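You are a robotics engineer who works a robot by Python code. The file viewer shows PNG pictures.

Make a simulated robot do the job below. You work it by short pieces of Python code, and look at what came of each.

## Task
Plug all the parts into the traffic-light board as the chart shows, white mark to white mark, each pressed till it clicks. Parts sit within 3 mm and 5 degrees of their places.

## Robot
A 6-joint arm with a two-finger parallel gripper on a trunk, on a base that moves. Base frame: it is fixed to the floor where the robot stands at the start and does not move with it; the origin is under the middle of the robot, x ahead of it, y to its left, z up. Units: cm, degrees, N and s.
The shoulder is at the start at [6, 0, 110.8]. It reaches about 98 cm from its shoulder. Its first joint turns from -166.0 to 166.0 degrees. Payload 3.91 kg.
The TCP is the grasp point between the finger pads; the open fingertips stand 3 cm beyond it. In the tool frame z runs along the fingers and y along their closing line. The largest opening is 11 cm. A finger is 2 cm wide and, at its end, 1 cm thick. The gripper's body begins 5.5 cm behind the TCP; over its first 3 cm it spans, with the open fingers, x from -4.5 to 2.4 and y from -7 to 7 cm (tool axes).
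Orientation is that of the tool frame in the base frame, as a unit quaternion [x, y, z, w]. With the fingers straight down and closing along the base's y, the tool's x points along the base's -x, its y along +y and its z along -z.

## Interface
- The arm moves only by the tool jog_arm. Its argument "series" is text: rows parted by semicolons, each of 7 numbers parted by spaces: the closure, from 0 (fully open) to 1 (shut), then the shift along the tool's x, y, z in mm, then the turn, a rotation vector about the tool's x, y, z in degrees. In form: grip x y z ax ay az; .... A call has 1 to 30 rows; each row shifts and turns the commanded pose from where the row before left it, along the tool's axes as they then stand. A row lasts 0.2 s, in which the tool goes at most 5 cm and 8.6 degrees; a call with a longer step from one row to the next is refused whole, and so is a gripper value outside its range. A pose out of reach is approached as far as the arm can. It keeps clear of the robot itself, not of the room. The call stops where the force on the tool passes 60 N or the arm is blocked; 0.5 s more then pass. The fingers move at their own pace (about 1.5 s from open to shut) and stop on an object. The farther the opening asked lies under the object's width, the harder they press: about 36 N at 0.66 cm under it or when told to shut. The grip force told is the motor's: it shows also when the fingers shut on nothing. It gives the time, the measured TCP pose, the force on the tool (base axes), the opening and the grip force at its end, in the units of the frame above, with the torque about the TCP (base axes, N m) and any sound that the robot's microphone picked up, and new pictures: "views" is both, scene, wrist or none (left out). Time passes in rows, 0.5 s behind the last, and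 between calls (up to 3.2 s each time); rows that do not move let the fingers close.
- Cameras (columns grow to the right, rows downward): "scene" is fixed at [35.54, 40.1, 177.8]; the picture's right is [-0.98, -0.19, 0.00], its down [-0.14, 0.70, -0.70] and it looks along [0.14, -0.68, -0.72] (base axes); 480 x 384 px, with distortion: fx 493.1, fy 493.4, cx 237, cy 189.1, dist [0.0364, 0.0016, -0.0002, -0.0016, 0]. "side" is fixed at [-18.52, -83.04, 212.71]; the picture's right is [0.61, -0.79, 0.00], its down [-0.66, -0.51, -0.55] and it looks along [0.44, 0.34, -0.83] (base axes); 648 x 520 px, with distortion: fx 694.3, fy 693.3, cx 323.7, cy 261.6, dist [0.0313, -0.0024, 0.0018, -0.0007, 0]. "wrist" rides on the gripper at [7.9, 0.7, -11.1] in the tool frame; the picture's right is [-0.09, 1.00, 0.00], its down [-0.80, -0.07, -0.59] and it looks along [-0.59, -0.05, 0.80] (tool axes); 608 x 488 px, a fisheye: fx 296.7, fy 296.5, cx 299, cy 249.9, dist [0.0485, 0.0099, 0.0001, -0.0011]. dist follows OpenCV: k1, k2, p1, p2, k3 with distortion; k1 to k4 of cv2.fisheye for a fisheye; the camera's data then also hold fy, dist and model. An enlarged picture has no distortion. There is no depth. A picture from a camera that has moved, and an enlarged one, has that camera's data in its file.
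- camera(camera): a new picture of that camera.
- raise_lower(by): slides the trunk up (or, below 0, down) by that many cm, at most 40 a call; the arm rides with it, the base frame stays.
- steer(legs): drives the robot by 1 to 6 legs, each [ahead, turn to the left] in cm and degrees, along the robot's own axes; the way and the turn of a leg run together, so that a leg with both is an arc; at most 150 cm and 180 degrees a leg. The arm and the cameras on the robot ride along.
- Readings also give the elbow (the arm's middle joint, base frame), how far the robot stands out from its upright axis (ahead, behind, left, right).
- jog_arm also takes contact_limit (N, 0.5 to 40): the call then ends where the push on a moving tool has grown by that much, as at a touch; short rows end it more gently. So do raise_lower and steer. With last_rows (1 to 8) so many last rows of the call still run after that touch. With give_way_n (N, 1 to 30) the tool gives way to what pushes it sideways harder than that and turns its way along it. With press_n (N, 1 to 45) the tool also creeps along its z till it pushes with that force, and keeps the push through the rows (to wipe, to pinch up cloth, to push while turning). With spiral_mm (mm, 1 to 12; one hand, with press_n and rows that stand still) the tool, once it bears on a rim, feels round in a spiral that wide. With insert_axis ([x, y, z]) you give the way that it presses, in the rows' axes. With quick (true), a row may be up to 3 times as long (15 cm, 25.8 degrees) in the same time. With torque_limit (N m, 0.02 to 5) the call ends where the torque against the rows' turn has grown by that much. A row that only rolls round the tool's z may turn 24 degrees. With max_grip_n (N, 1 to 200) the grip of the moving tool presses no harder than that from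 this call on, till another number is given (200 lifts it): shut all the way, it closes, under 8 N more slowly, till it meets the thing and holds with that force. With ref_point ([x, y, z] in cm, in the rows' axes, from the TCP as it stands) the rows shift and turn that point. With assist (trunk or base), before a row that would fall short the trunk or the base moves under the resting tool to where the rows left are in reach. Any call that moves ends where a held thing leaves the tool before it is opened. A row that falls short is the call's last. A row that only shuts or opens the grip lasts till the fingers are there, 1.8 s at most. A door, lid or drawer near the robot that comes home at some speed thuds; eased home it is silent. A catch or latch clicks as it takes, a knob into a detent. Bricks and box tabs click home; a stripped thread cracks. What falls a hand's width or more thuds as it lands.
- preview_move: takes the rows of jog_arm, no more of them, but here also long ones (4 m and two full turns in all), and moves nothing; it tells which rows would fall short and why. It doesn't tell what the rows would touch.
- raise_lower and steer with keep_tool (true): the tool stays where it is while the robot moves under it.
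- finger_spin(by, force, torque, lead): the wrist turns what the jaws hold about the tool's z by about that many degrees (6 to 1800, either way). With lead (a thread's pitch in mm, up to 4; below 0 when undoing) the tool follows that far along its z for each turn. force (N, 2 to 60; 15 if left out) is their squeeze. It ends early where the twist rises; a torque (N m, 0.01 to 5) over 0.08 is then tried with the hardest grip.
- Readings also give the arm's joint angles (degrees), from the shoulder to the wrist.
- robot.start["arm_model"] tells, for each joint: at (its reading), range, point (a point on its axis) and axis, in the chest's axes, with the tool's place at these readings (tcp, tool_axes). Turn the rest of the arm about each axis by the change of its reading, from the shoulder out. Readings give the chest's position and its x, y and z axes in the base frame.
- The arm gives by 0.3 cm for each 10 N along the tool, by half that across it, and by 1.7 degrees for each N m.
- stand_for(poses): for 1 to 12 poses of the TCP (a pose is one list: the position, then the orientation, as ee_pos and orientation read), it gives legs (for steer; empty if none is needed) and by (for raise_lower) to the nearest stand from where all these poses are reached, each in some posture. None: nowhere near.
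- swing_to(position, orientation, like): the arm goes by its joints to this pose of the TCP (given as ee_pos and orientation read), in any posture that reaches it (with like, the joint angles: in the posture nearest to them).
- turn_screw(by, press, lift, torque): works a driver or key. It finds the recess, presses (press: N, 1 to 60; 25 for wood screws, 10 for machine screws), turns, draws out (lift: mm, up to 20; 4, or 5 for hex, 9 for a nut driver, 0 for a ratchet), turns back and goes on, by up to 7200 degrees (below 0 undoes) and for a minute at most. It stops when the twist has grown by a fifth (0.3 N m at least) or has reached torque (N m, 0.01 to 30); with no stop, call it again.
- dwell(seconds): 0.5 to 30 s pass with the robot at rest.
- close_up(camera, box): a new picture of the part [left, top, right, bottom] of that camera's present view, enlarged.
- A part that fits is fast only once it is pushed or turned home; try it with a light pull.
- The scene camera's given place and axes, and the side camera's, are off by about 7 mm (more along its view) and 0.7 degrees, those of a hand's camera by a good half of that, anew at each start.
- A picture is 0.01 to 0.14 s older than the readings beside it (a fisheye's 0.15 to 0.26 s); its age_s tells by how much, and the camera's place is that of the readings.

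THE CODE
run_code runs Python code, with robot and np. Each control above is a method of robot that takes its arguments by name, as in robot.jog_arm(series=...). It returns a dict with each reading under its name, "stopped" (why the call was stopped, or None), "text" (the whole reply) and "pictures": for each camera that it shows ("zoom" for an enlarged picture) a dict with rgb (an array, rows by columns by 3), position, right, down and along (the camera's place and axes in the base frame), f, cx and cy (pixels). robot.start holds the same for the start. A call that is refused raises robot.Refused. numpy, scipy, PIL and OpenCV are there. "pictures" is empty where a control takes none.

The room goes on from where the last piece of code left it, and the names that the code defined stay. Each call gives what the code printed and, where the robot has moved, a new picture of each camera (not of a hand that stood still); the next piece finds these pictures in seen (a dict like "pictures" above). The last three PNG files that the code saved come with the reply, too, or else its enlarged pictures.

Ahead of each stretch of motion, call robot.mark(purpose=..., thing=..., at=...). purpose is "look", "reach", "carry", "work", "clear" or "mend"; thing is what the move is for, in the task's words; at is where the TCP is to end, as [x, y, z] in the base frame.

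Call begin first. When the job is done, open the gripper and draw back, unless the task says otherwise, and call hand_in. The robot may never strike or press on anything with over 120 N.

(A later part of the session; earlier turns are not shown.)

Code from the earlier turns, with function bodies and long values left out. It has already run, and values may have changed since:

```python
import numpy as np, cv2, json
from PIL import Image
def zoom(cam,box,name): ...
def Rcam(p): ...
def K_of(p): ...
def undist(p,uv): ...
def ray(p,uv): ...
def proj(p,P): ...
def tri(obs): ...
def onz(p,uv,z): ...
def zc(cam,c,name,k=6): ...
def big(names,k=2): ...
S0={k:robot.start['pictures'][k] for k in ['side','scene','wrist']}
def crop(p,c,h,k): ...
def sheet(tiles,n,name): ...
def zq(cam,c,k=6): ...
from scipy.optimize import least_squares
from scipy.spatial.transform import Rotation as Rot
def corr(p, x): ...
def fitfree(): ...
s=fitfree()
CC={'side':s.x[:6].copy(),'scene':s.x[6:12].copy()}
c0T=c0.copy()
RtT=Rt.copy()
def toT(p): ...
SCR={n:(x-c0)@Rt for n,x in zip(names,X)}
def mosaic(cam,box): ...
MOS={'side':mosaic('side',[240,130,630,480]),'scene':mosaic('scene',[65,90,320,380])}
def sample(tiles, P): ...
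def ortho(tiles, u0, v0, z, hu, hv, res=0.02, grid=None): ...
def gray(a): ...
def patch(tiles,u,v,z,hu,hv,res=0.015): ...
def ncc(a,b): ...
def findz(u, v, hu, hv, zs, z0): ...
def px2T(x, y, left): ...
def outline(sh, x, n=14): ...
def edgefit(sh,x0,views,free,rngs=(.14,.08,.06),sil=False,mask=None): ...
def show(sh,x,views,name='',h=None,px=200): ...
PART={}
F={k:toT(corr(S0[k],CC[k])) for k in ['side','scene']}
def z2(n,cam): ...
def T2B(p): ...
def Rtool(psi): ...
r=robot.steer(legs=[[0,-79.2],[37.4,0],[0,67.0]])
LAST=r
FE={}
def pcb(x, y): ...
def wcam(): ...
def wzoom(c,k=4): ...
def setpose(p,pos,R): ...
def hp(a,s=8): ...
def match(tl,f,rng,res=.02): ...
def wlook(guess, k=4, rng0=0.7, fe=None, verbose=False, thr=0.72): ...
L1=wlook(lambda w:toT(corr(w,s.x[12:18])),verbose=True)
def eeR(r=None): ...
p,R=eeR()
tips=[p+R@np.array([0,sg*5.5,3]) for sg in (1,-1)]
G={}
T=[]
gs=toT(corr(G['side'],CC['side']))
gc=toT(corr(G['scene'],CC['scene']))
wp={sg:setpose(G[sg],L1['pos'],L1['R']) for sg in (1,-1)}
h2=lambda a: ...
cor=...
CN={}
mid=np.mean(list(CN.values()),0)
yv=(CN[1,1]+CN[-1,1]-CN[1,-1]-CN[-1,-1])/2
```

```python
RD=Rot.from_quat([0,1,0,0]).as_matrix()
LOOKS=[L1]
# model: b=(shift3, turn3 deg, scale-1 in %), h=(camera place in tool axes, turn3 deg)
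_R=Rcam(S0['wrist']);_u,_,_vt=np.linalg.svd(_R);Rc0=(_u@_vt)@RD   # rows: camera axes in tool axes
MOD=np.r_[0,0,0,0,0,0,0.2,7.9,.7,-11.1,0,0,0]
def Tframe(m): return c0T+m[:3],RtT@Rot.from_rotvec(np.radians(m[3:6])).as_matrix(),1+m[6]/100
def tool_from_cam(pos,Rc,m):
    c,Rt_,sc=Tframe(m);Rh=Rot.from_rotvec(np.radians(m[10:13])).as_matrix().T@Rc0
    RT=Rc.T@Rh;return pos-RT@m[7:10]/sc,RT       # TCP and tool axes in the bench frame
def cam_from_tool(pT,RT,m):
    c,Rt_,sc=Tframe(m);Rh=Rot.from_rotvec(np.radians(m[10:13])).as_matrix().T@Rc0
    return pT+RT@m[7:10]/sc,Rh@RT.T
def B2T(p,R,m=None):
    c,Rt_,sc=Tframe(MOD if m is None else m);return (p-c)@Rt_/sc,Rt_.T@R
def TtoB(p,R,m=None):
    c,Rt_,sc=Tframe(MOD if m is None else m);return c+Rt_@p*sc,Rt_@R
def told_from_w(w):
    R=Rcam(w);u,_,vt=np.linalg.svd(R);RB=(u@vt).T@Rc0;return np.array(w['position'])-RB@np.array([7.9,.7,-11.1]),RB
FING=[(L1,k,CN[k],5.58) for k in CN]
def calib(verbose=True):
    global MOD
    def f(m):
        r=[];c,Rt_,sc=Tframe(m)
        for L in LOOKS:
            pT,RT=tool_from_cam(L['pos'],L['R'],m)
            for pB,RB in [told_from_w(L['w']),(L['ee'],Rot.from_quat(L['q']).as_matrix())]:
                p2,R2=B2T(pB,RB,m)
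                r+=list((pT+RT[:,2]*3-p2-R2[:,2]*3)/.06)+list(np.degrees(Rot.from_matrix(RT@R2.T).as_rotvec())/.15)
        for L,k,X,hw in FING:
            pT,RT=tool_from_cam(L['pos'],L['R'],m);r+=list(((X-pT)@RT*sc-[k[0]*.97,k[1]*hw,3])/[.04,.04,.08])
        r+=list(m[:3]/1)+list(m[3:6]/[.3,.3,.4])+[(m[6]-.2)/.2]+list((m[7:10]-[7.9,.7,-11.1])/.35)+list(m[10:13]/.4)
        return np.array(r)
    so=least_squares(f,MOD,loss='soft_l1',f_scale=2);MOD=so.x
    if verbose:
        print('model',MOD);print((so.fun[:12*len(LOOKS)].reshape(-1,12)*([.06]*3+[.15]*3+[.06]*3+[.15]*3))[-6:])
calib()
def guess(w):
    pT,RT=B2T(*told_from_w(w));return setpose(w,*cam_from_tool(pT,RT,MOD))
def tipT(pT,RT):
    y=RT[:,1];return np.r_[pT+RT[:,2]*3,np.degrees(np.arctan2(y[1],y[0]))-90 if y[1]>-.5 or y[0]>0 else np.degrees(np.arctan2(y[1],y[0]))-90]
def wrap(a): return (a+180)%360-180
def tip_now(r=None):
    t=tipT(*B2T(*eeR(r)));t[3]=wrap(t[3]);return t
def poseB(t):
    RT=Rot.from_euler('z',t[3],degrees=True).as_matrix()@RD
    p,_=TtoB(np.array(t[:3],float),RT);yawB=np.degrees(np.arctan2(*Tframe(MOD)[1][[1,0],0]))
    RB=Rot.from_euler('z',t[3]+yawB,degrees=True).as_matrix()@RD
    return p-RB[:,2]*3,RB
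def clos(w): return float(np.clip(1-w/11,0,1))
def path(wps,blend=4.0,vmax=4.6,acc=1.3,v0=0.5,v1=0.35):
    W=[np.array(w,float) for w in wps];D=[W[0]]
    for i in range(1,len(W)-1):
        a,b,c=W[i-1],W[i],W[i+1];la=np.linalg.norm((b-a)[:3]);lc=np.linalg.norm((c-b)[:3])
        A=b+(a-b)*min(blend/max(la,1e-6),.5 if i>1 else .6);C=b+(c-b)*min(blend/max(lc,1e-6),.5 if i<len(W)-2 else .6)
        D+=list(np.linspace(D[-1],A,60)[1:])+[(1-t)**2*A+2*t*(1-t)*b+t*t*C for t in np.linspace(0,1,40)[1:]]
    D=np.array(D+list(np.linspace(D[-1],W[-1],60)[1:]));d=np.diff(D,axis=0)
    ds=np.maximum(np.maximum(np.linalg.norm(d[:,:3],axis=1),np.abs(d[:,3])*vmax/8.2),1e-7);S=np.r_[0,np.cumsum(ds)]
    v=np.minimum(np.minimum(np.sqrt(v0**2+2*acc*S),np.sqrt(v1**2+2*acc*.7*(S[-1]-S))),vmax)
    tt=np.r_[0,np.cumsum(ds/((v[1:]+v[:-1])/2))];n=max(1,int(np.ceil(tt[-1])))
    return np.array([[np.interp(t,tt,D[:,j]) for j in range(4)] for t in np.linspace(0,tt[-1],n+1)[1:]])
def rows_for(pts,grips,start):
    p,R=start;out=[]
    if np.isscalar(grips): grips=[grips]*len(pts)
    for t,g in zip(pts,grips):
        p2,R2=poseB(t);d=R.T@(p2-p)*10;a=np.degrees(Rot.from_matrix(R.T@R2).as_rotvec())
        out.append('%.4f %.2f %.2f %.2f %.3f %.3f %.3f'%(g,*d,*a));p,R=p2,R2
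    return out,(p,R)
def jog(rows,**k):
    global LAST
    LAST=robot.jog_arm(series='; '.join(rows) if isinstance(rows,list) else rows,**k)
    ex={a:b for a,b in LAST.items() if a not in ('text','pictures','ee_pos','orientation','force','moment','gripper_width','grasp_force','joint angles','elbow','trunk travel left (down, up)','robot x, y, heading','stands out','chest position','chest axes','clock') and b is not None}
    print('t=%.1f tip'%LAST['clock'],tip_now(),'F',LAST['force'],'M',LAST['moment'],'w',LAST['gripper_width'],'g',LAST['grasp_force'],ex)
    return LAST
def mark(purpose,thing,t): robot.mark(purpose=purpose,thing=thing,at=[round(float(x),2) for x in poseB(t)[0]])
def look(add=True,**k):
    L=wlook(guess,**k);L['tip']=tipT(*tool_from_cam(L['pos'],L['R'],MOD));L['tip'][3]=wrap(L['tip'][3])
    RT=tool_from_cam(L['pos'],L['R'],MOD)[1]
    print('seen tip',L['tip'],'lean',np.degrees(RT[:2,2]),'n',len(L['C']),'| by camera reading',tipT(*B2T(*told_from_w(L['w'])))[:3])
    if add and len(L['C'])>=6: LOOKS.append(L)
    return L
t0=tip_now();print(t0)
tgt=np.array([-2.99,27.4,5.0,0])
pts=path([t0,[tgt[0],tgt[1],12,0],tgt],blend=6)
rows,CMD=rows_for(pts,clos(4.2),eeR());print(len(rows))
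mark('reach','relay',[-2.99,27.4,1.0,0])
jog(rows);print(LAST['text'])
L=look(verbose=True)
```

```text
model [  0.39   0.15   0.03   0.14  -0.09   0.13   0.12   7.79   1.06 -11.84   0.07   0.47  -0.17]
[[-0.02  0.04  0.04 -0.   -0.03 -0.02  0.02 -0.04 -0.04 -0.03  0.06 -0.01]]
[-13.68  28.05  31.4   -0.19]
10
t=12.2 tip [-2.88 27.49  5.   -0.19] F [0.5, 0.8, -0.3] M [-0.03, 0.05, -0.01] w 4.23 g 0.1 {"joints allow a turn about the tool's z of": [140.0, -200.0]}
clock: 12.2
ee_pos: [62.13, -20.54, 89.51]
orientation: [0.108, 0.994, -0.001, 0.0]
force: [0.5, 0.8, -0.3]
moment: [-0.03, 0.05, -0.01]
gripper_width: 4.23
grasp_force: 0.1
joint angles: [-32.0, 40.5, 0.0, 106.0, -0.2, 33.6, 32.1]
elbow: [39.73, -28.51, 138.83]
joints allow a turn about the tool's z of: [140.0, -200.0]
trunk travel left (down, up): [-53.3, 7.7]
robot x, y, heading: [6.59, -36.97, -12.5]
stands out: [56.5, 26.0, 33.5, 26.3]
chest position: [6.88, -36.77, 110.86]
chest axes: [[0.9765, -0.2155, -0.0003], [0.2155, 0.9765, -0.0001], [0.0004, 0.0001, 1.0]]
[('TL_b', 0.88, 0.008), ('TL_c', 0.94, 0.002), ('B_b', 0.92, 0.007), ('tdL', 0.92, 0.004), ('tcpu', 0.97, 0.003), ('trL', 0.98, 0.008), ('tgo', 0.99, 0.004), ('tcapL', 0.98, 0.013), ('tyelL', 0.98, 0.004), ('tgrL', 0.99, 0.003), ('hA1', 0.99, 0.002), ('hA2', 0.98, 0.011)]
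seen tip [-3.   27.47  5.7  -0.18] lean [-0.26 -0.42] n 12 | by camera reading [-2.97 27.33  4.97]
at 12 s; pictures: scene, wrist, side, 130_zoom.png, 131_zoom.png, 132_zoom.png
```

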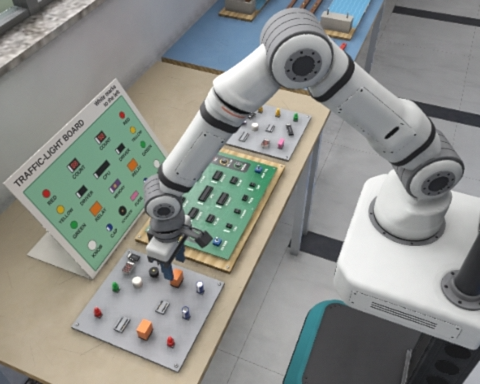

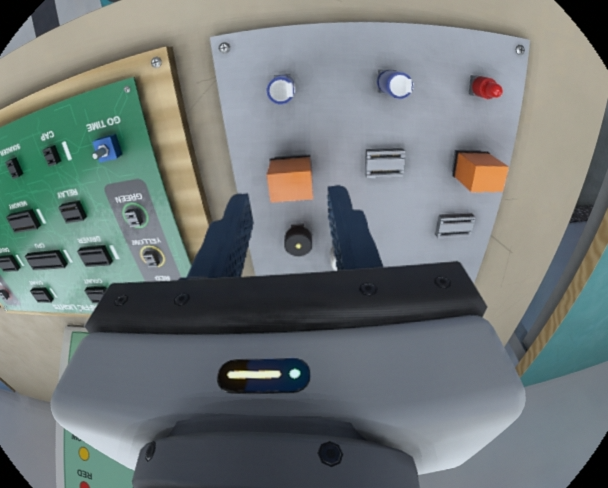

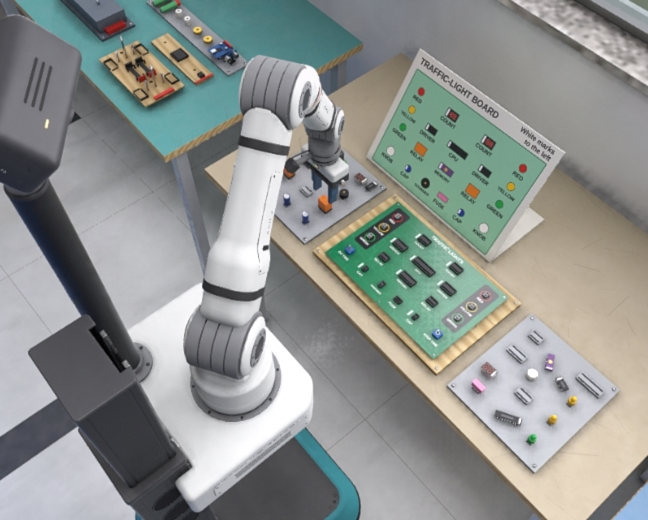

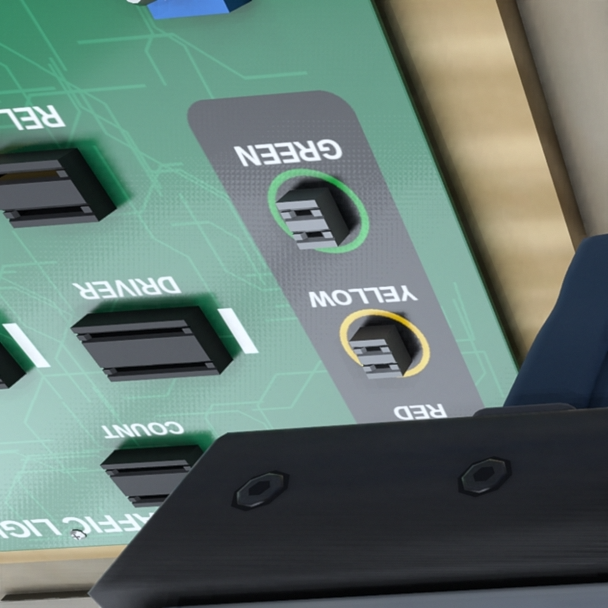

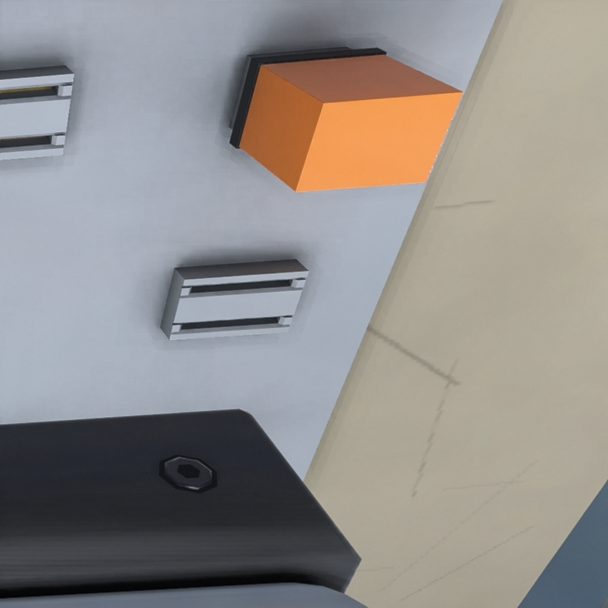

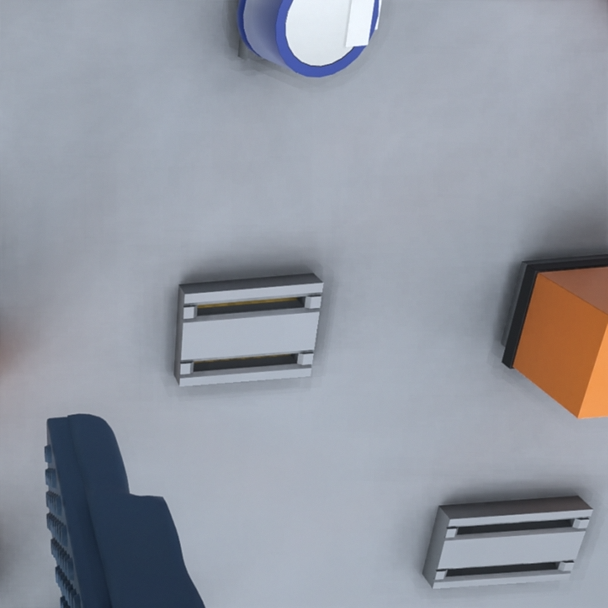

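```python
LOOKS.pop()
L=look(add=False)
print(L['w']['age_s'],L['w']['position'])
def fingerview(t=None,w=None,name='g',cams=('side','scene'),extra=None):
    t=tip_now() if t is None else t;w=LAST['gripper_width'] if w is None else w
    RT=Rot.from_euler('z',t[3],degrees=True).as_matrix()@RD;T=[];out={}
    for cam in cams:
        z=toT(corr(zq(cam,proj(F[cam],t[:3])[0]),CC[cam]));out[cam]=z;c=np.round(proj(z,t[:3]+[0,0,.5])[0]);h=130 if cam=='side' else 104;k=3 if cam=='side' else 3.75
        M=np.array([[k,0,-(c[0]-h)*k],[0,k,-(c[1]-h)*k]],float);a=cv2.warpAffine(z['rgb'],M,(780,780),flags=cv2.INTER_CUBIC)
        P=[t[:3]+RT@np.array([xx*.97,sg*(w/2+.08),0]) for sg in (1,-1) for xx in (1,-1)]
        for X_ in P+(extra or []):
            uv=(proj(z,X_)[0]-c+h)*k;cv2.circle(a,tuple(int(round(x)) for x in uv),2,(255,0,0),-1)
        T.append(a)
    sheet(T,2,name);return out
fv=fingerview()
```

```text
seen tip [-3.   27.47  5.7  -0.18] lean [-0.26 -0.42] n 12 | by camera reading [-2.97 27.33  4.97]
0.24 [ 54.49 -18.29 100.6 ]
at 12 s; pictures: g.png
```

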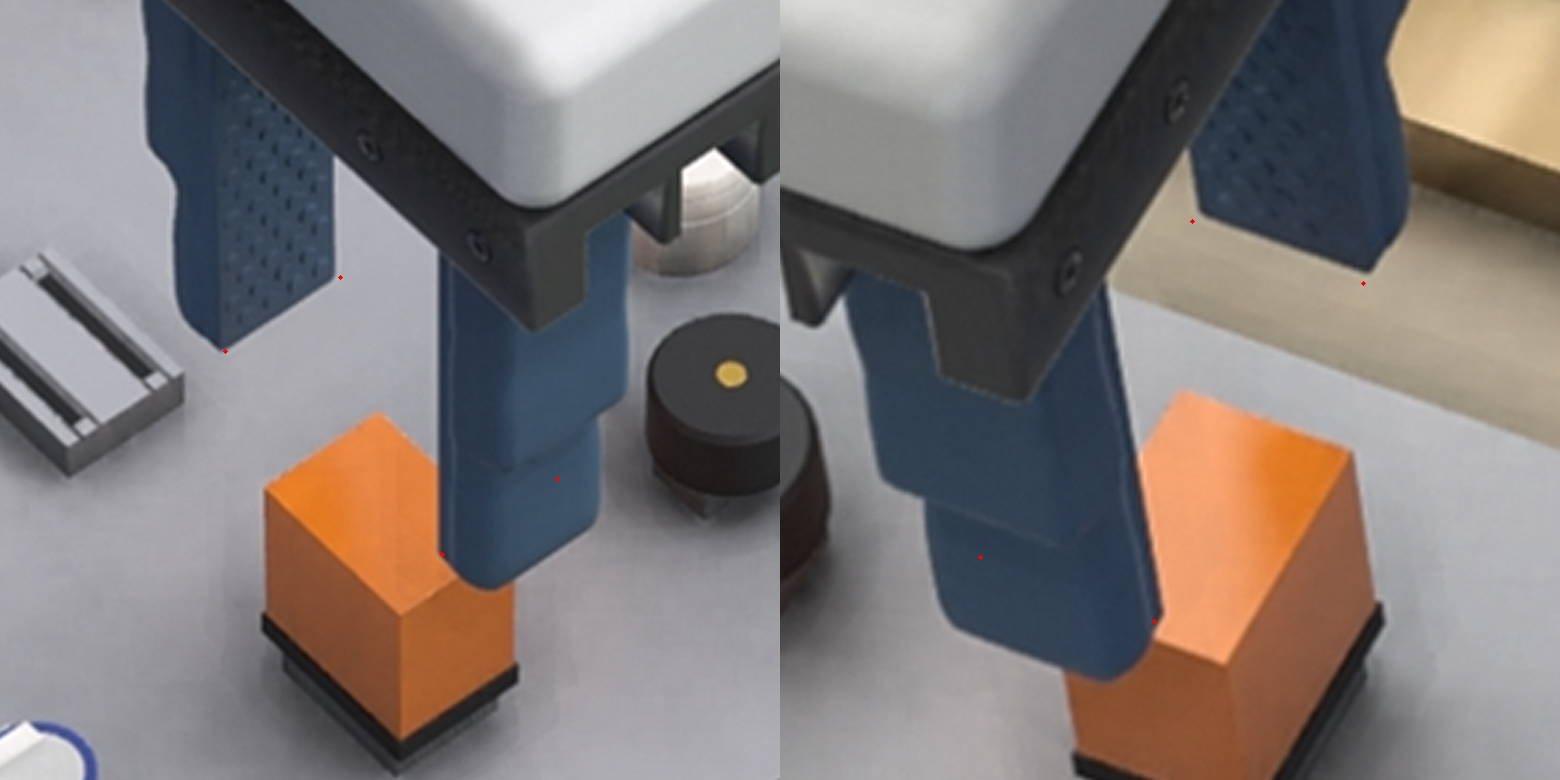

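```python
def dwell(sec=0.5):
    global LAST
    LAST=robot.dwell(seconds=sec);print('t=%.1f tip'%LAST['clock'],tip_now(),'F',LAST['force'],'w',LAST['gripper_width'],[l for l in LAST['text'].split('\n') if 'sound' in l or 'heard' in l])
dwell()
L=look(add=False);L2=L
print(L['w']['age_s'],L['w']['position'],L['pos'])
fv=fingerview()
```

```text
t=12.7 tip [-2.92 27.49  5.04 -0.19] F [-0.1, 0.3, -0.6] w 4.23 []
seen tip [-2.97 27.49  5.03 -0.18] lean [-0.12 -0.35] n 12 | by camera reading [-3.   27.32  5.01]
0.25 [ 54.45 -18.29 100.64] [-10.71  28.66  19.86]
at 13 s; pictures: scene, wrist, side, g.png
```

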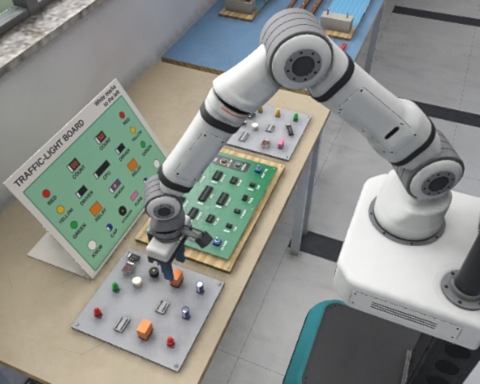

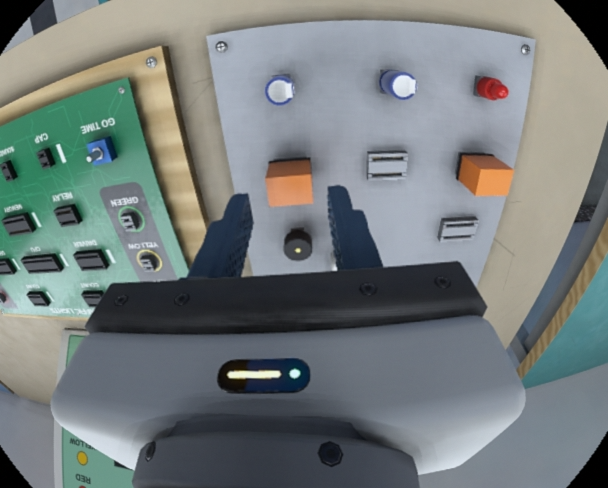

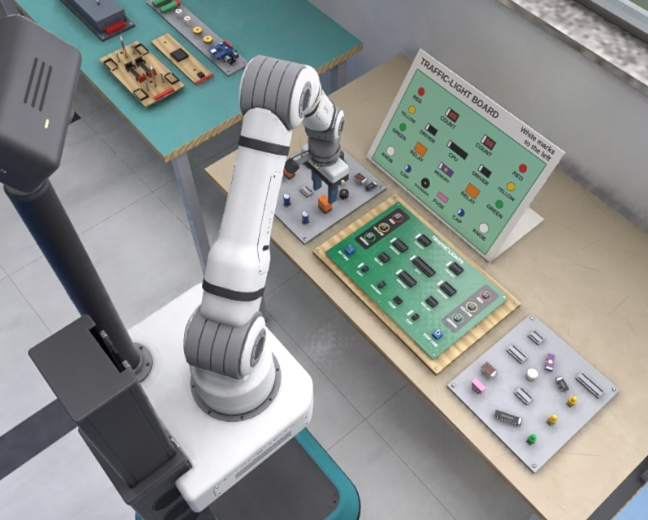

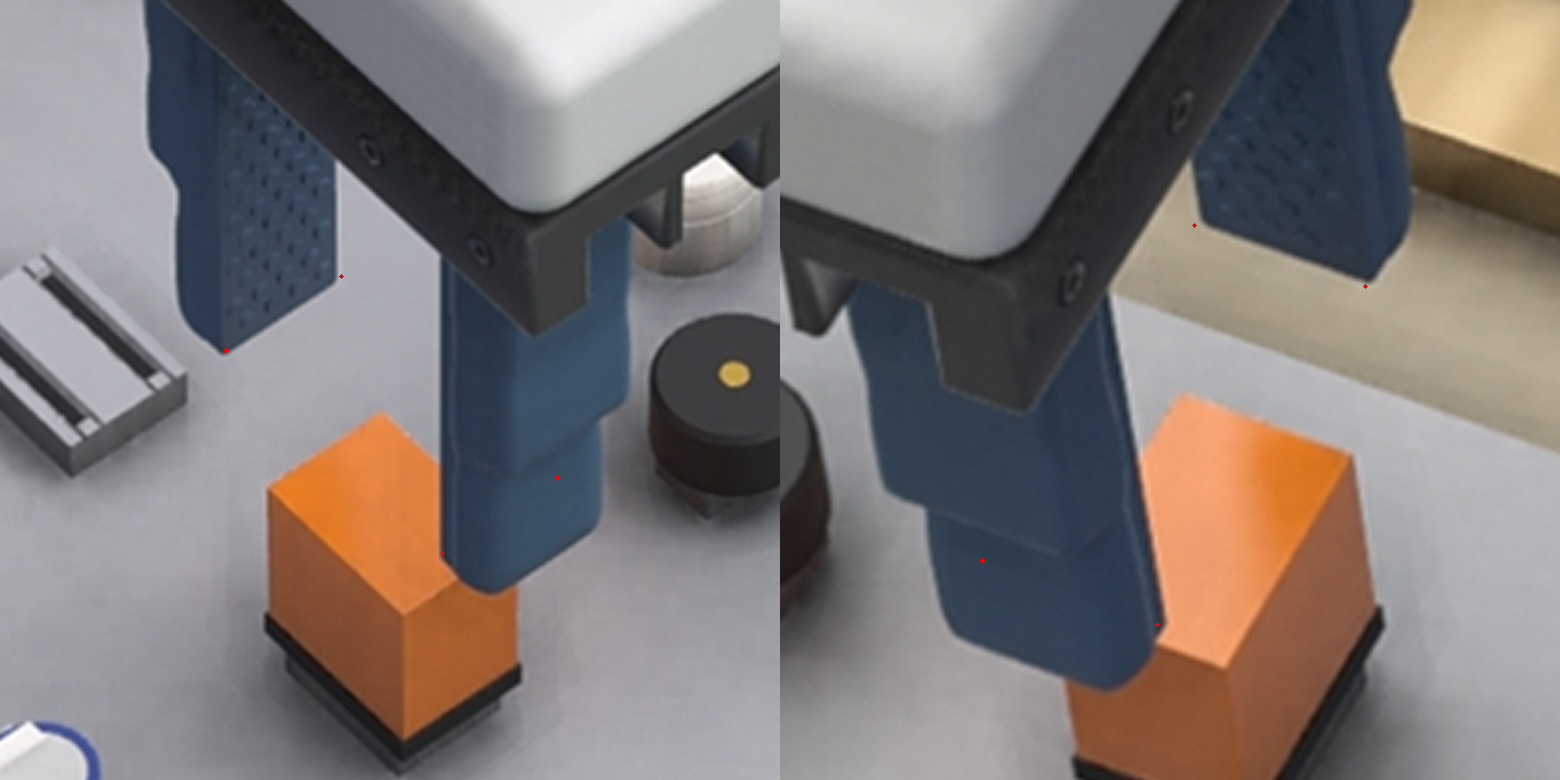

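```python
LOOKS.append(L2)
t=L2['tip'];tw=setpose(wzoom(proj(setpose(L2['w'],L2['pos'],L2['R']),t[:3])[0],5),L2['pos'],L2['R'])
a=cv2.resize(tw['rgb'],None,fx=2,fy=2,interpolation=cv2.INTER_CUBIC)
pT,RT=tool_from_cam(L2['pos'],L2['R'],MOD)
for sg in (1,-1):
    for xx in (1,-1):
        uv=proj(tw,pT+RT@[xx*.97,sg*(4.23/2+.08),3])[0]*2+.5;cv2.circle(a,tuple(int(round(x)) for x in uv),2,(255,0,0),-1)
Image.fromarray(a).save('g_w.png')
x,e=edgefit('r',PART['relayB'][1],[tw],[0,1,3,4,5]);print(x,e,PART['relayB'][1])
```

```text
[-2.96 27.41  3.11  0.1   2.78  1.98] 0.0008003263629697368 [-2.97 27.4   3.11 -0.1   2.79  1.98]
at 13 s; pictures: g_w.png
```

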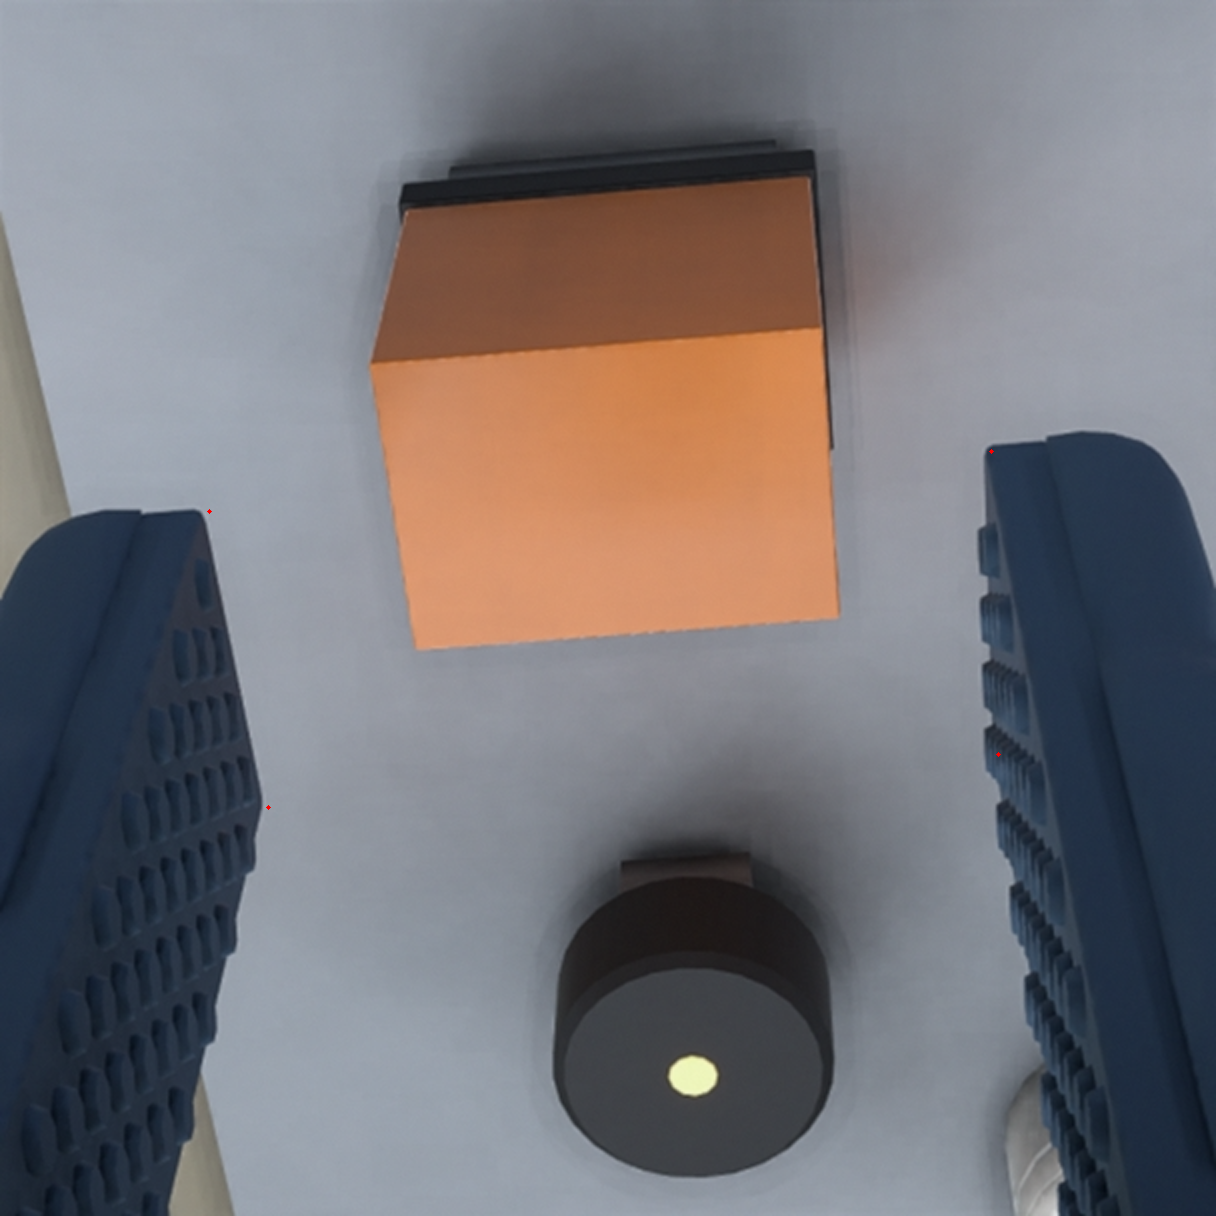

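```python
def uncrop(cam,xy):
    z=fv[cam];c=np.round(proj(z,tip_now()[:3]+[0,0,.5])[0]);h,k=(130,3) if cam=='side' else (104,3.75);return np.array(xy)/k+c-h
for k,o in {(1,1):[(fv['side'],uncrop('side',(225,353))),(tw,h2((986,447)))],(-1,1):[(fv['side'],uncrop('side',(337,281))),(tw,h2((993,750)))],
 (1,-1):[(fv['scene'],uncrop('scene',(588,283))),(tw,h2((203,510)))],(-1,-1):[(fv['scene'],uncrop('scene',(423,221))),(tw,h2((262,803)))]}.items():
    X_,e=tri(o);print(k,X_,np.round(e,3));FING.append((L2,k,X_,4.23/2+.08))
calib()
def seen_tip(L):
    pT,RT=tool_from_cam(L['pos'],L['R'],MOD);t=tipT(pT,RT);t[3]=wrap(t[3]);return t,np.degrees(RT[:2,2])
print(seen_tip(L2))
# CUR: where the fingertips are commanded to be, in the bench frame (reset from each look)
CUR=seen_tip(L2)[0].copy()
def move(wps,grip,still=0,blend=4.0,kw={},**pk):
    global CUR
    pts=path([CUR]+list(wps),blend=blend,**pk)
    g=grip(pts) if callable(grip) else [grip]*len(pts)
    rows,_=rows_for(pts,g,poseB(CUR));rows+=['%.4f 0 0 0 0 0 0'%g[-1]]*still
    CUR=np.array(pts[-1]);return jog(rows,**kw)
move([[-2.97,27.4,1.0,0]],clos(4.2),still=1)
jog('1 0 0 0 0 0 0; 1 0 0 0 0 0 0')
L=look(add=False)
```

```text
(1, 1) [-3.95 29.65  5.05] [0.02 0.02]
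(-1, 1) [-2.03 29.65  5.04] [0. 0.]
(1, -1) [-3.92 25.25  5.01] [0.02 0.02]
(-1, -1) [-2.06 25.27  5.1 ] [0.01 0.01]
model [  0.38   0.1    0.06   0.05  -0.09   0.08   0.13   7.78   1.12 -11.82   0.03   0.32  -0.21]
[[-0.02  0.03  0.04  0.07 -0.01 -0.01  0.02 -0.05 -0.04  0.04  0.08  0.  ]
 [ 0.04  0.1   0.01 -0.04 -0.1  -0.06 -0.05 -0.07 -0.02 -0.15  0.05  0.02]]
(array([-2.98, 27.47,  5.04, -0.12]), array([-0.14, -0.2 ]))
t=13.9 tip [-2.98 27.31  0.77 -0.03] F [0.0, -0.4, -0.1] M [0.0, -0.02, 0.0] w 4.23 g 0.1 {"joints allow a turn about the tool's z of": [140.0, -200.0]}
t=14.8 tip [-2.94 27.32  0.81  0.32] F [-0.2, -0.2, -0.8] M [0.04, 0.0, -0.01] w 2.7 g 35.6 {'mean force': [0.13, 0.34, 0.32], "joints allow a turn about the tool's z of": [140.0, -200.0]}
seen tip [-2.91 27.37  0.93  0.23] lean [-0.31 -0.25] n 8 | by camera reading [-2.96 27.21  0.91]
at 15 s; pictures: scene, wrist, side, 167_zoom.png, 168_zoom.png, 169_zoom.png
```

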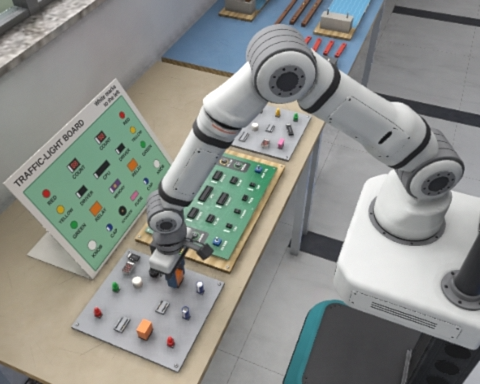

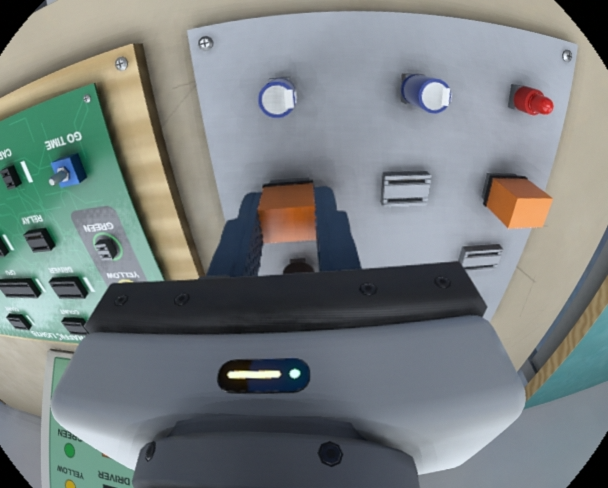

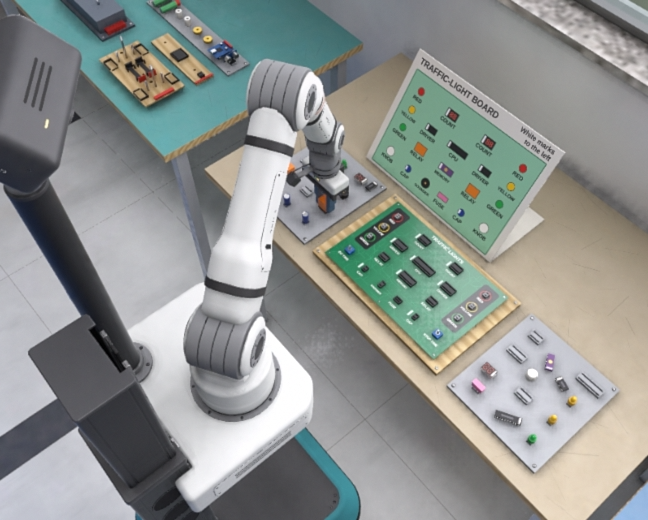

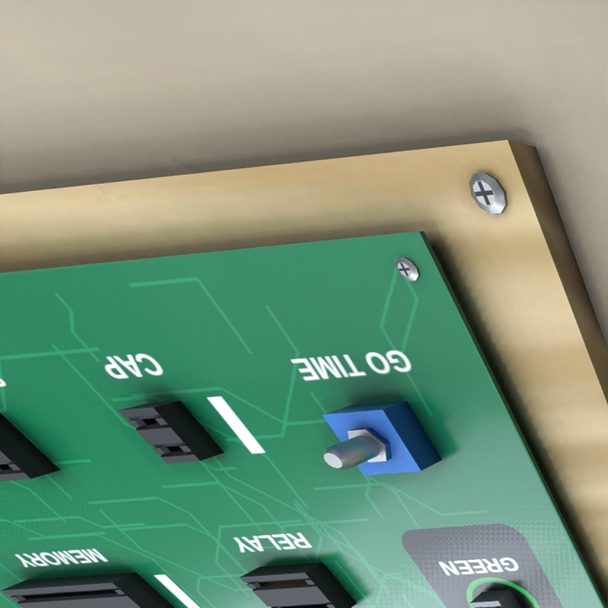

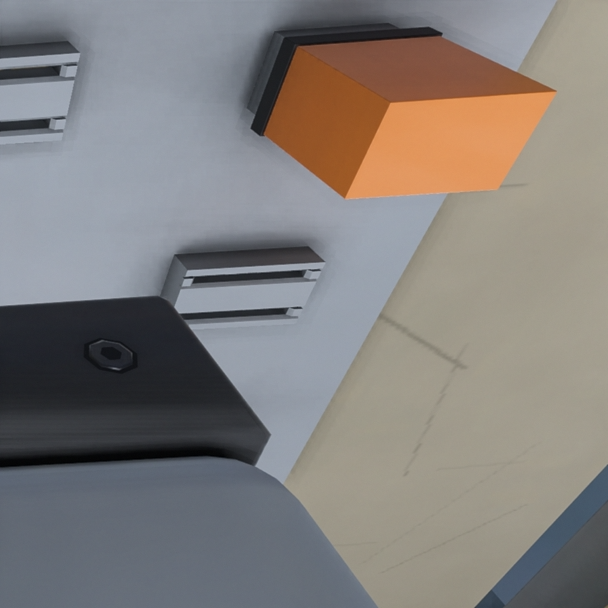

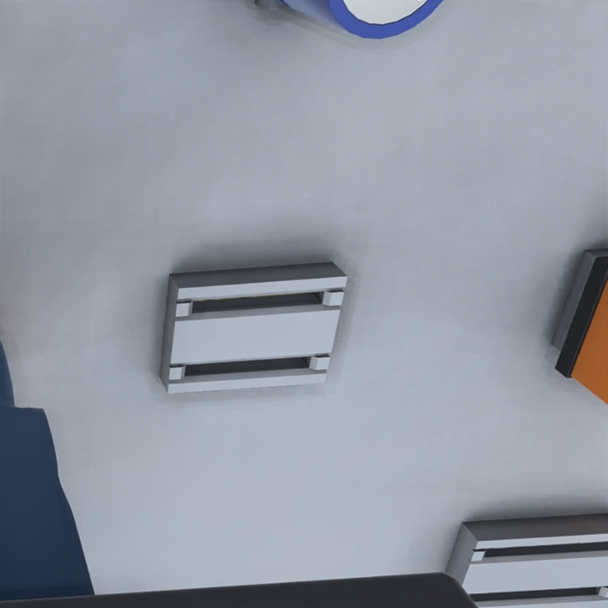

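```python
def ztile(L,P,k=5): return setpose(wzoom(proj(setpose(L['w'],L['pos'],L['R']),P)[0],k),L['pos'],L['R'])
tw=ztile(L,[-3,27.4,2]);x,e=edgefit('r',PART['relayB'][1],[tw],[0,1,3,4,5]);print('relay in holder',x,e)
Lg=L
mark('carry','relay',[-2.17,7.59,2.1,0])
move([[-2.97,27.4,6.0,0],[-2.17,7.59,6.5,0],[-2.17,7.59,3.1,0]],1.0,still=2)
L=look()
dz=L['tip'][2]-Lg['tip'][2]
tw=ztile(L,[-2.17,7.59,3],4.5);x,e=edgefit('r',[-2.17,7.59,3.11+dz,0,2.78,1.98],[tw],[0,1,3,4,5]);print('relay held',x,e)
Image.fromarray(cv2.resize(tw['rgb'],None,fx=1.5,fy=1.5,interpolation=cv2.INTER_CUBIC)).save('g_w.png')
fv=fingerview(L['tip'])
```

```text
relay in holder [-2.92 27.34  3.11  0.46  2.73  1.98] 0.004715406349696095
t=17.5 tip [-2.12  7.59  2.91  0.32] F [0.2, -0.2, 0.0] M [-0.01, 0.03, -0.01] w 2.7 g 35.9 {'mean force': [0.16, 0.16, -0.44], "joints allow a turn about the tool's z of": [160.0, -180.0]}
seen tip [-2.02  7.59  3.07  0.28] lean [-0.19 -0.24] n 17 | by camera reading [-2.22  7.49  3.05]
relay held [-2.03  7.56  5.24  0.53  2.73  1.99] 0.0025264131692315263
at 18 s; pictures: scene, wrist, side, g_w.png, g.png
```

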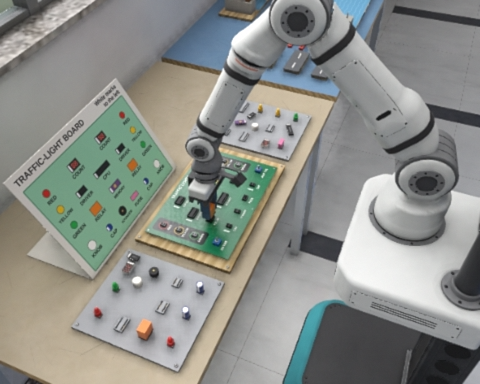

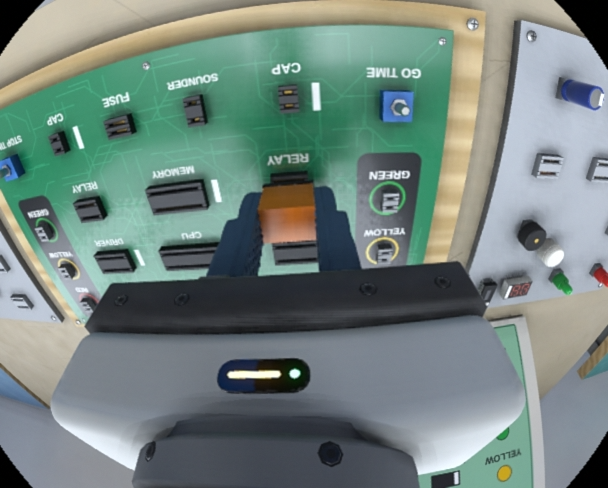

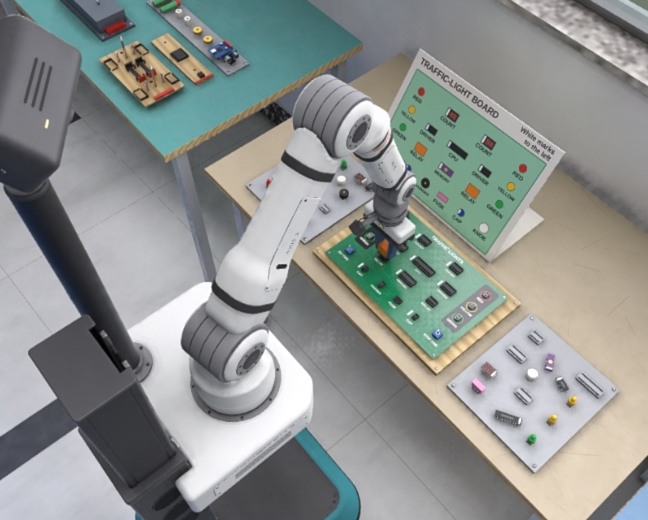

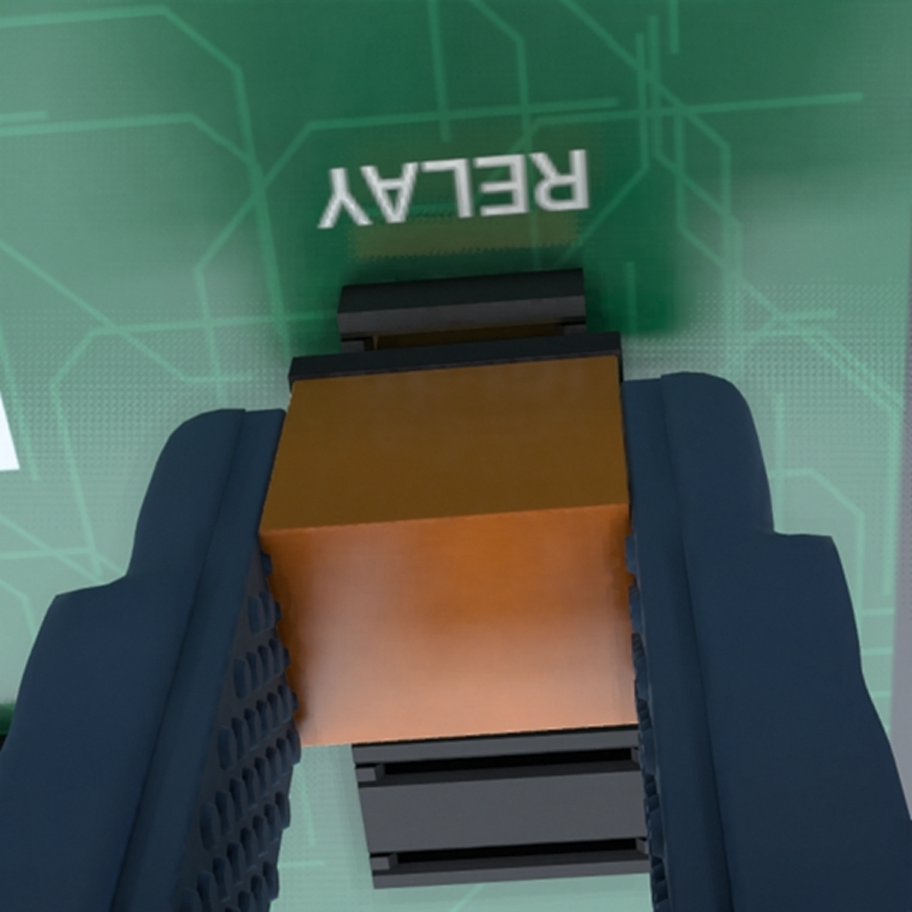

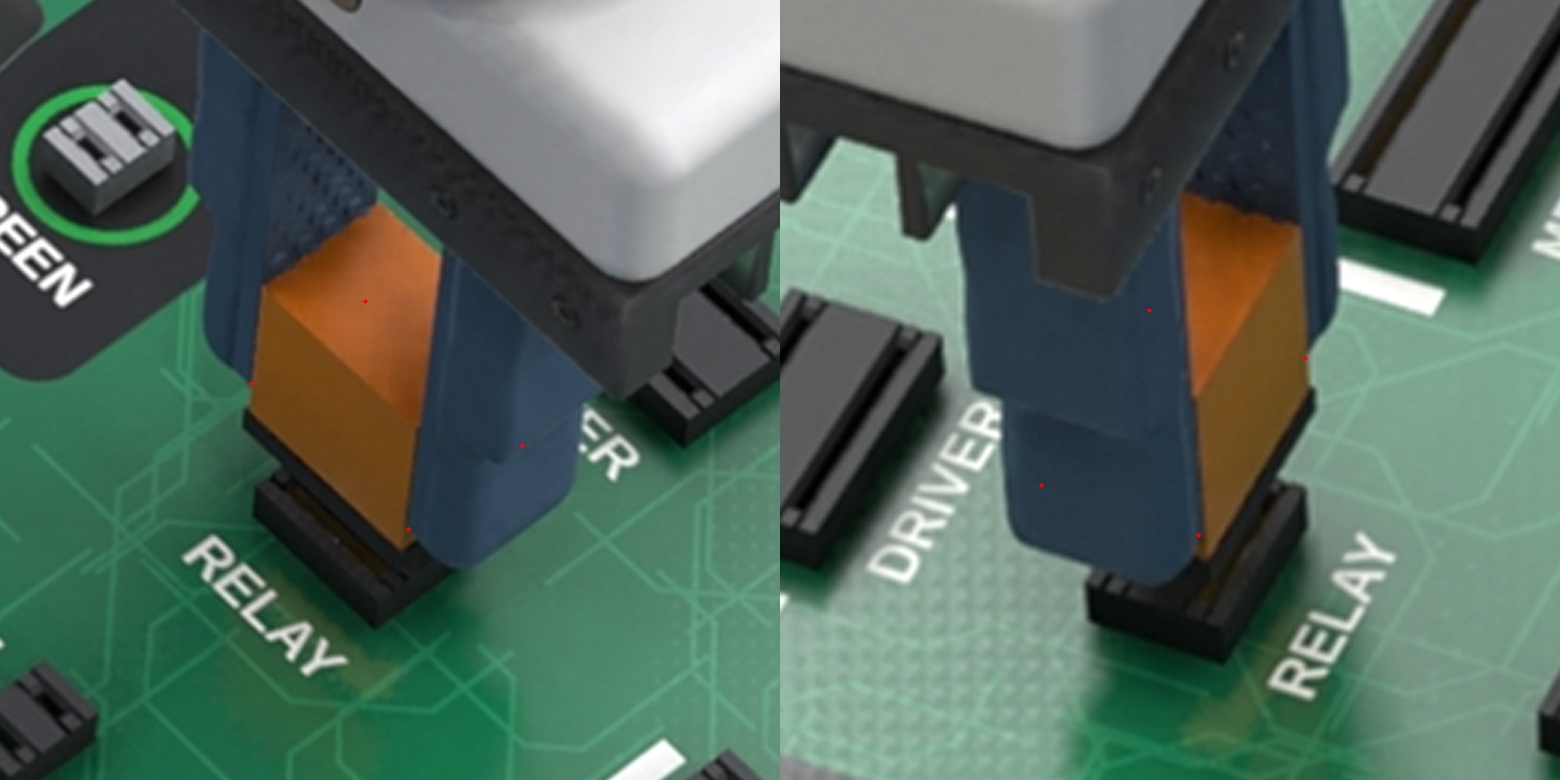

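```python
CUR=L['tip'].copy()
def steps(pts,grip,**kw):
    global CUR
    rows,_=rows_for(pts,grip,poseB(CUR));CUR=np.array(pts[-1],float);return jog(rows,**kw)
a=CUR+[-0.14,0.015,0,-0.4]
mark('work','relay',[a[0],a[1],2.08,0])
steps([a+[0,0,dz_,0] for dz_ in (-.15,-.35,-.55,-.75,-.95,-1.15,-1.35)],1.0,contact_limit=4)
print(LAST['text'])
```

```text
t=19.5 tip [-2.25  7.59  2.07 -0.26] F [-1.6, 0.8, -2.4] M [0.0, -0.02, -0.01] w 2.7 g 35.8 {'stopped': "stopped in row 7: the force on the tool changed by as much as was asked; the commanded pose now lies on the row's line, as far along as the tool got", "joints allow a turn about the tool's z of": [160.0, -180.0], 'heard': 'snap', 'stopped in row 7': "the force on the tool changed by as much as was asked; the commanded pose now lies on the row's line, as far along as the tool got"}
clock: 19.5
ee_pos: [58.54, -40.19, 86.55]
orientation: [0.109, 0.994, -0.001, -0.001]
force: [-1.6, 0.8, -2.4]
moment: [0.0, -0.02, -0.01]
gripper_width: 2.7
grasp_force: 35.8
joint angles: [-9.8, 38.7, 0.0, 118.1, -0.4, 23.2, 10.2]
elbow: [40.77, -39.25, 139.28]
joints allow a turn about the tool's z of: [160.0, -180.0]
trunk travel left (down, up): [-53.3, 7.7]
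robot x, y, heading: [6.59, -36.97, -12.5]
stands out: [56.5, 26.0, 26.3, 26.3]
chest position: [6.87, -36.77, 110.85]
chest axes: [[0.9765, -0.2155, -0.0002], [0.2155, 0.9765, 0.0], [0.0002, 0.0, 1.0]]
heard: snap
stopped in row 7: the force on the tool changed by as much as was asked; the commanded pose now lies on the row's line, as far along as the tool got
at 20 s; pictures: scene, wrist, side
```

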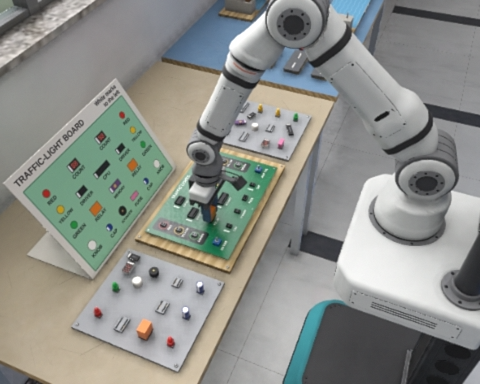

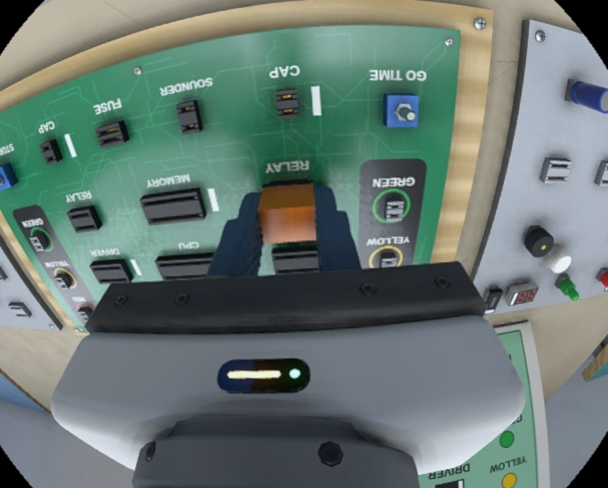

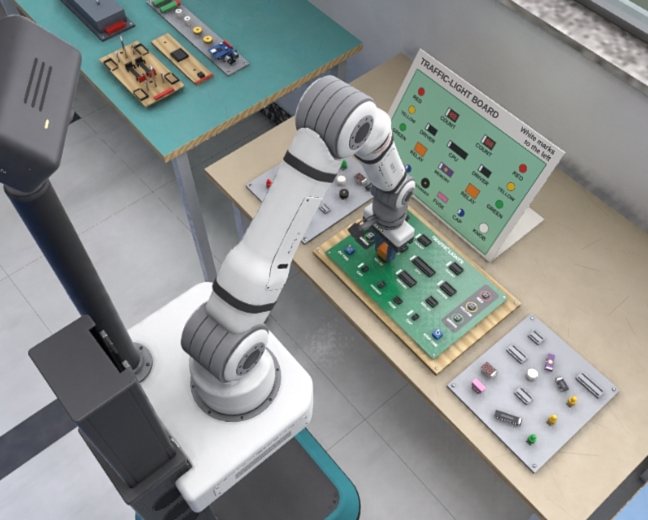

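```python
L=look(add=False)
dz=L['tip'][2]-Lg['tip'][2]
tw=ztile(L,[-2.17,7.59,3],4.5);x,e=edgefit('r',[-2.17,7.59,3.11+dz,0,2.78,1.98],[tw],[0,1,3,4,5]);print('relay held',x,e)
fv=fingerview(L['tip'])
jog('1 0 0 -0.7 0 0 0; 1 0 0 0 0 0 0; 1 0 0 0 0 0 0')
L=look(add=False)
fv=fingerview(L['tip'],name='g2')
```

```text
seen tip [-2.15  7.59  2.09 -0.22] lean [-0.24 -0.23] n 17 | by camera reading [-2.27  7.57  2.14]
relay held [-2.16  7.56  4.26  0.04  2.72  1.99] 0.0037206909614073266
t=20.2 tip [-2.25  7.59  2.07 -0.26] F [-1.3, -0.3, -5.8] M [0.0, 0.0, -0.03] w 2.7 g 36.1 {'mean force': [-0.34, 0.08, -4.26], "joints allow a turn about the tool's z of": [160.0, -180.0]}
seen tip [-2.15  7.59  2.09 -0.22] lean [-0.22 -0.23] n 17 | by camera reading [-2.27  7.57  2.14]
at 20 s; pictures: scene, wrist, side, g.png, g2.png
```

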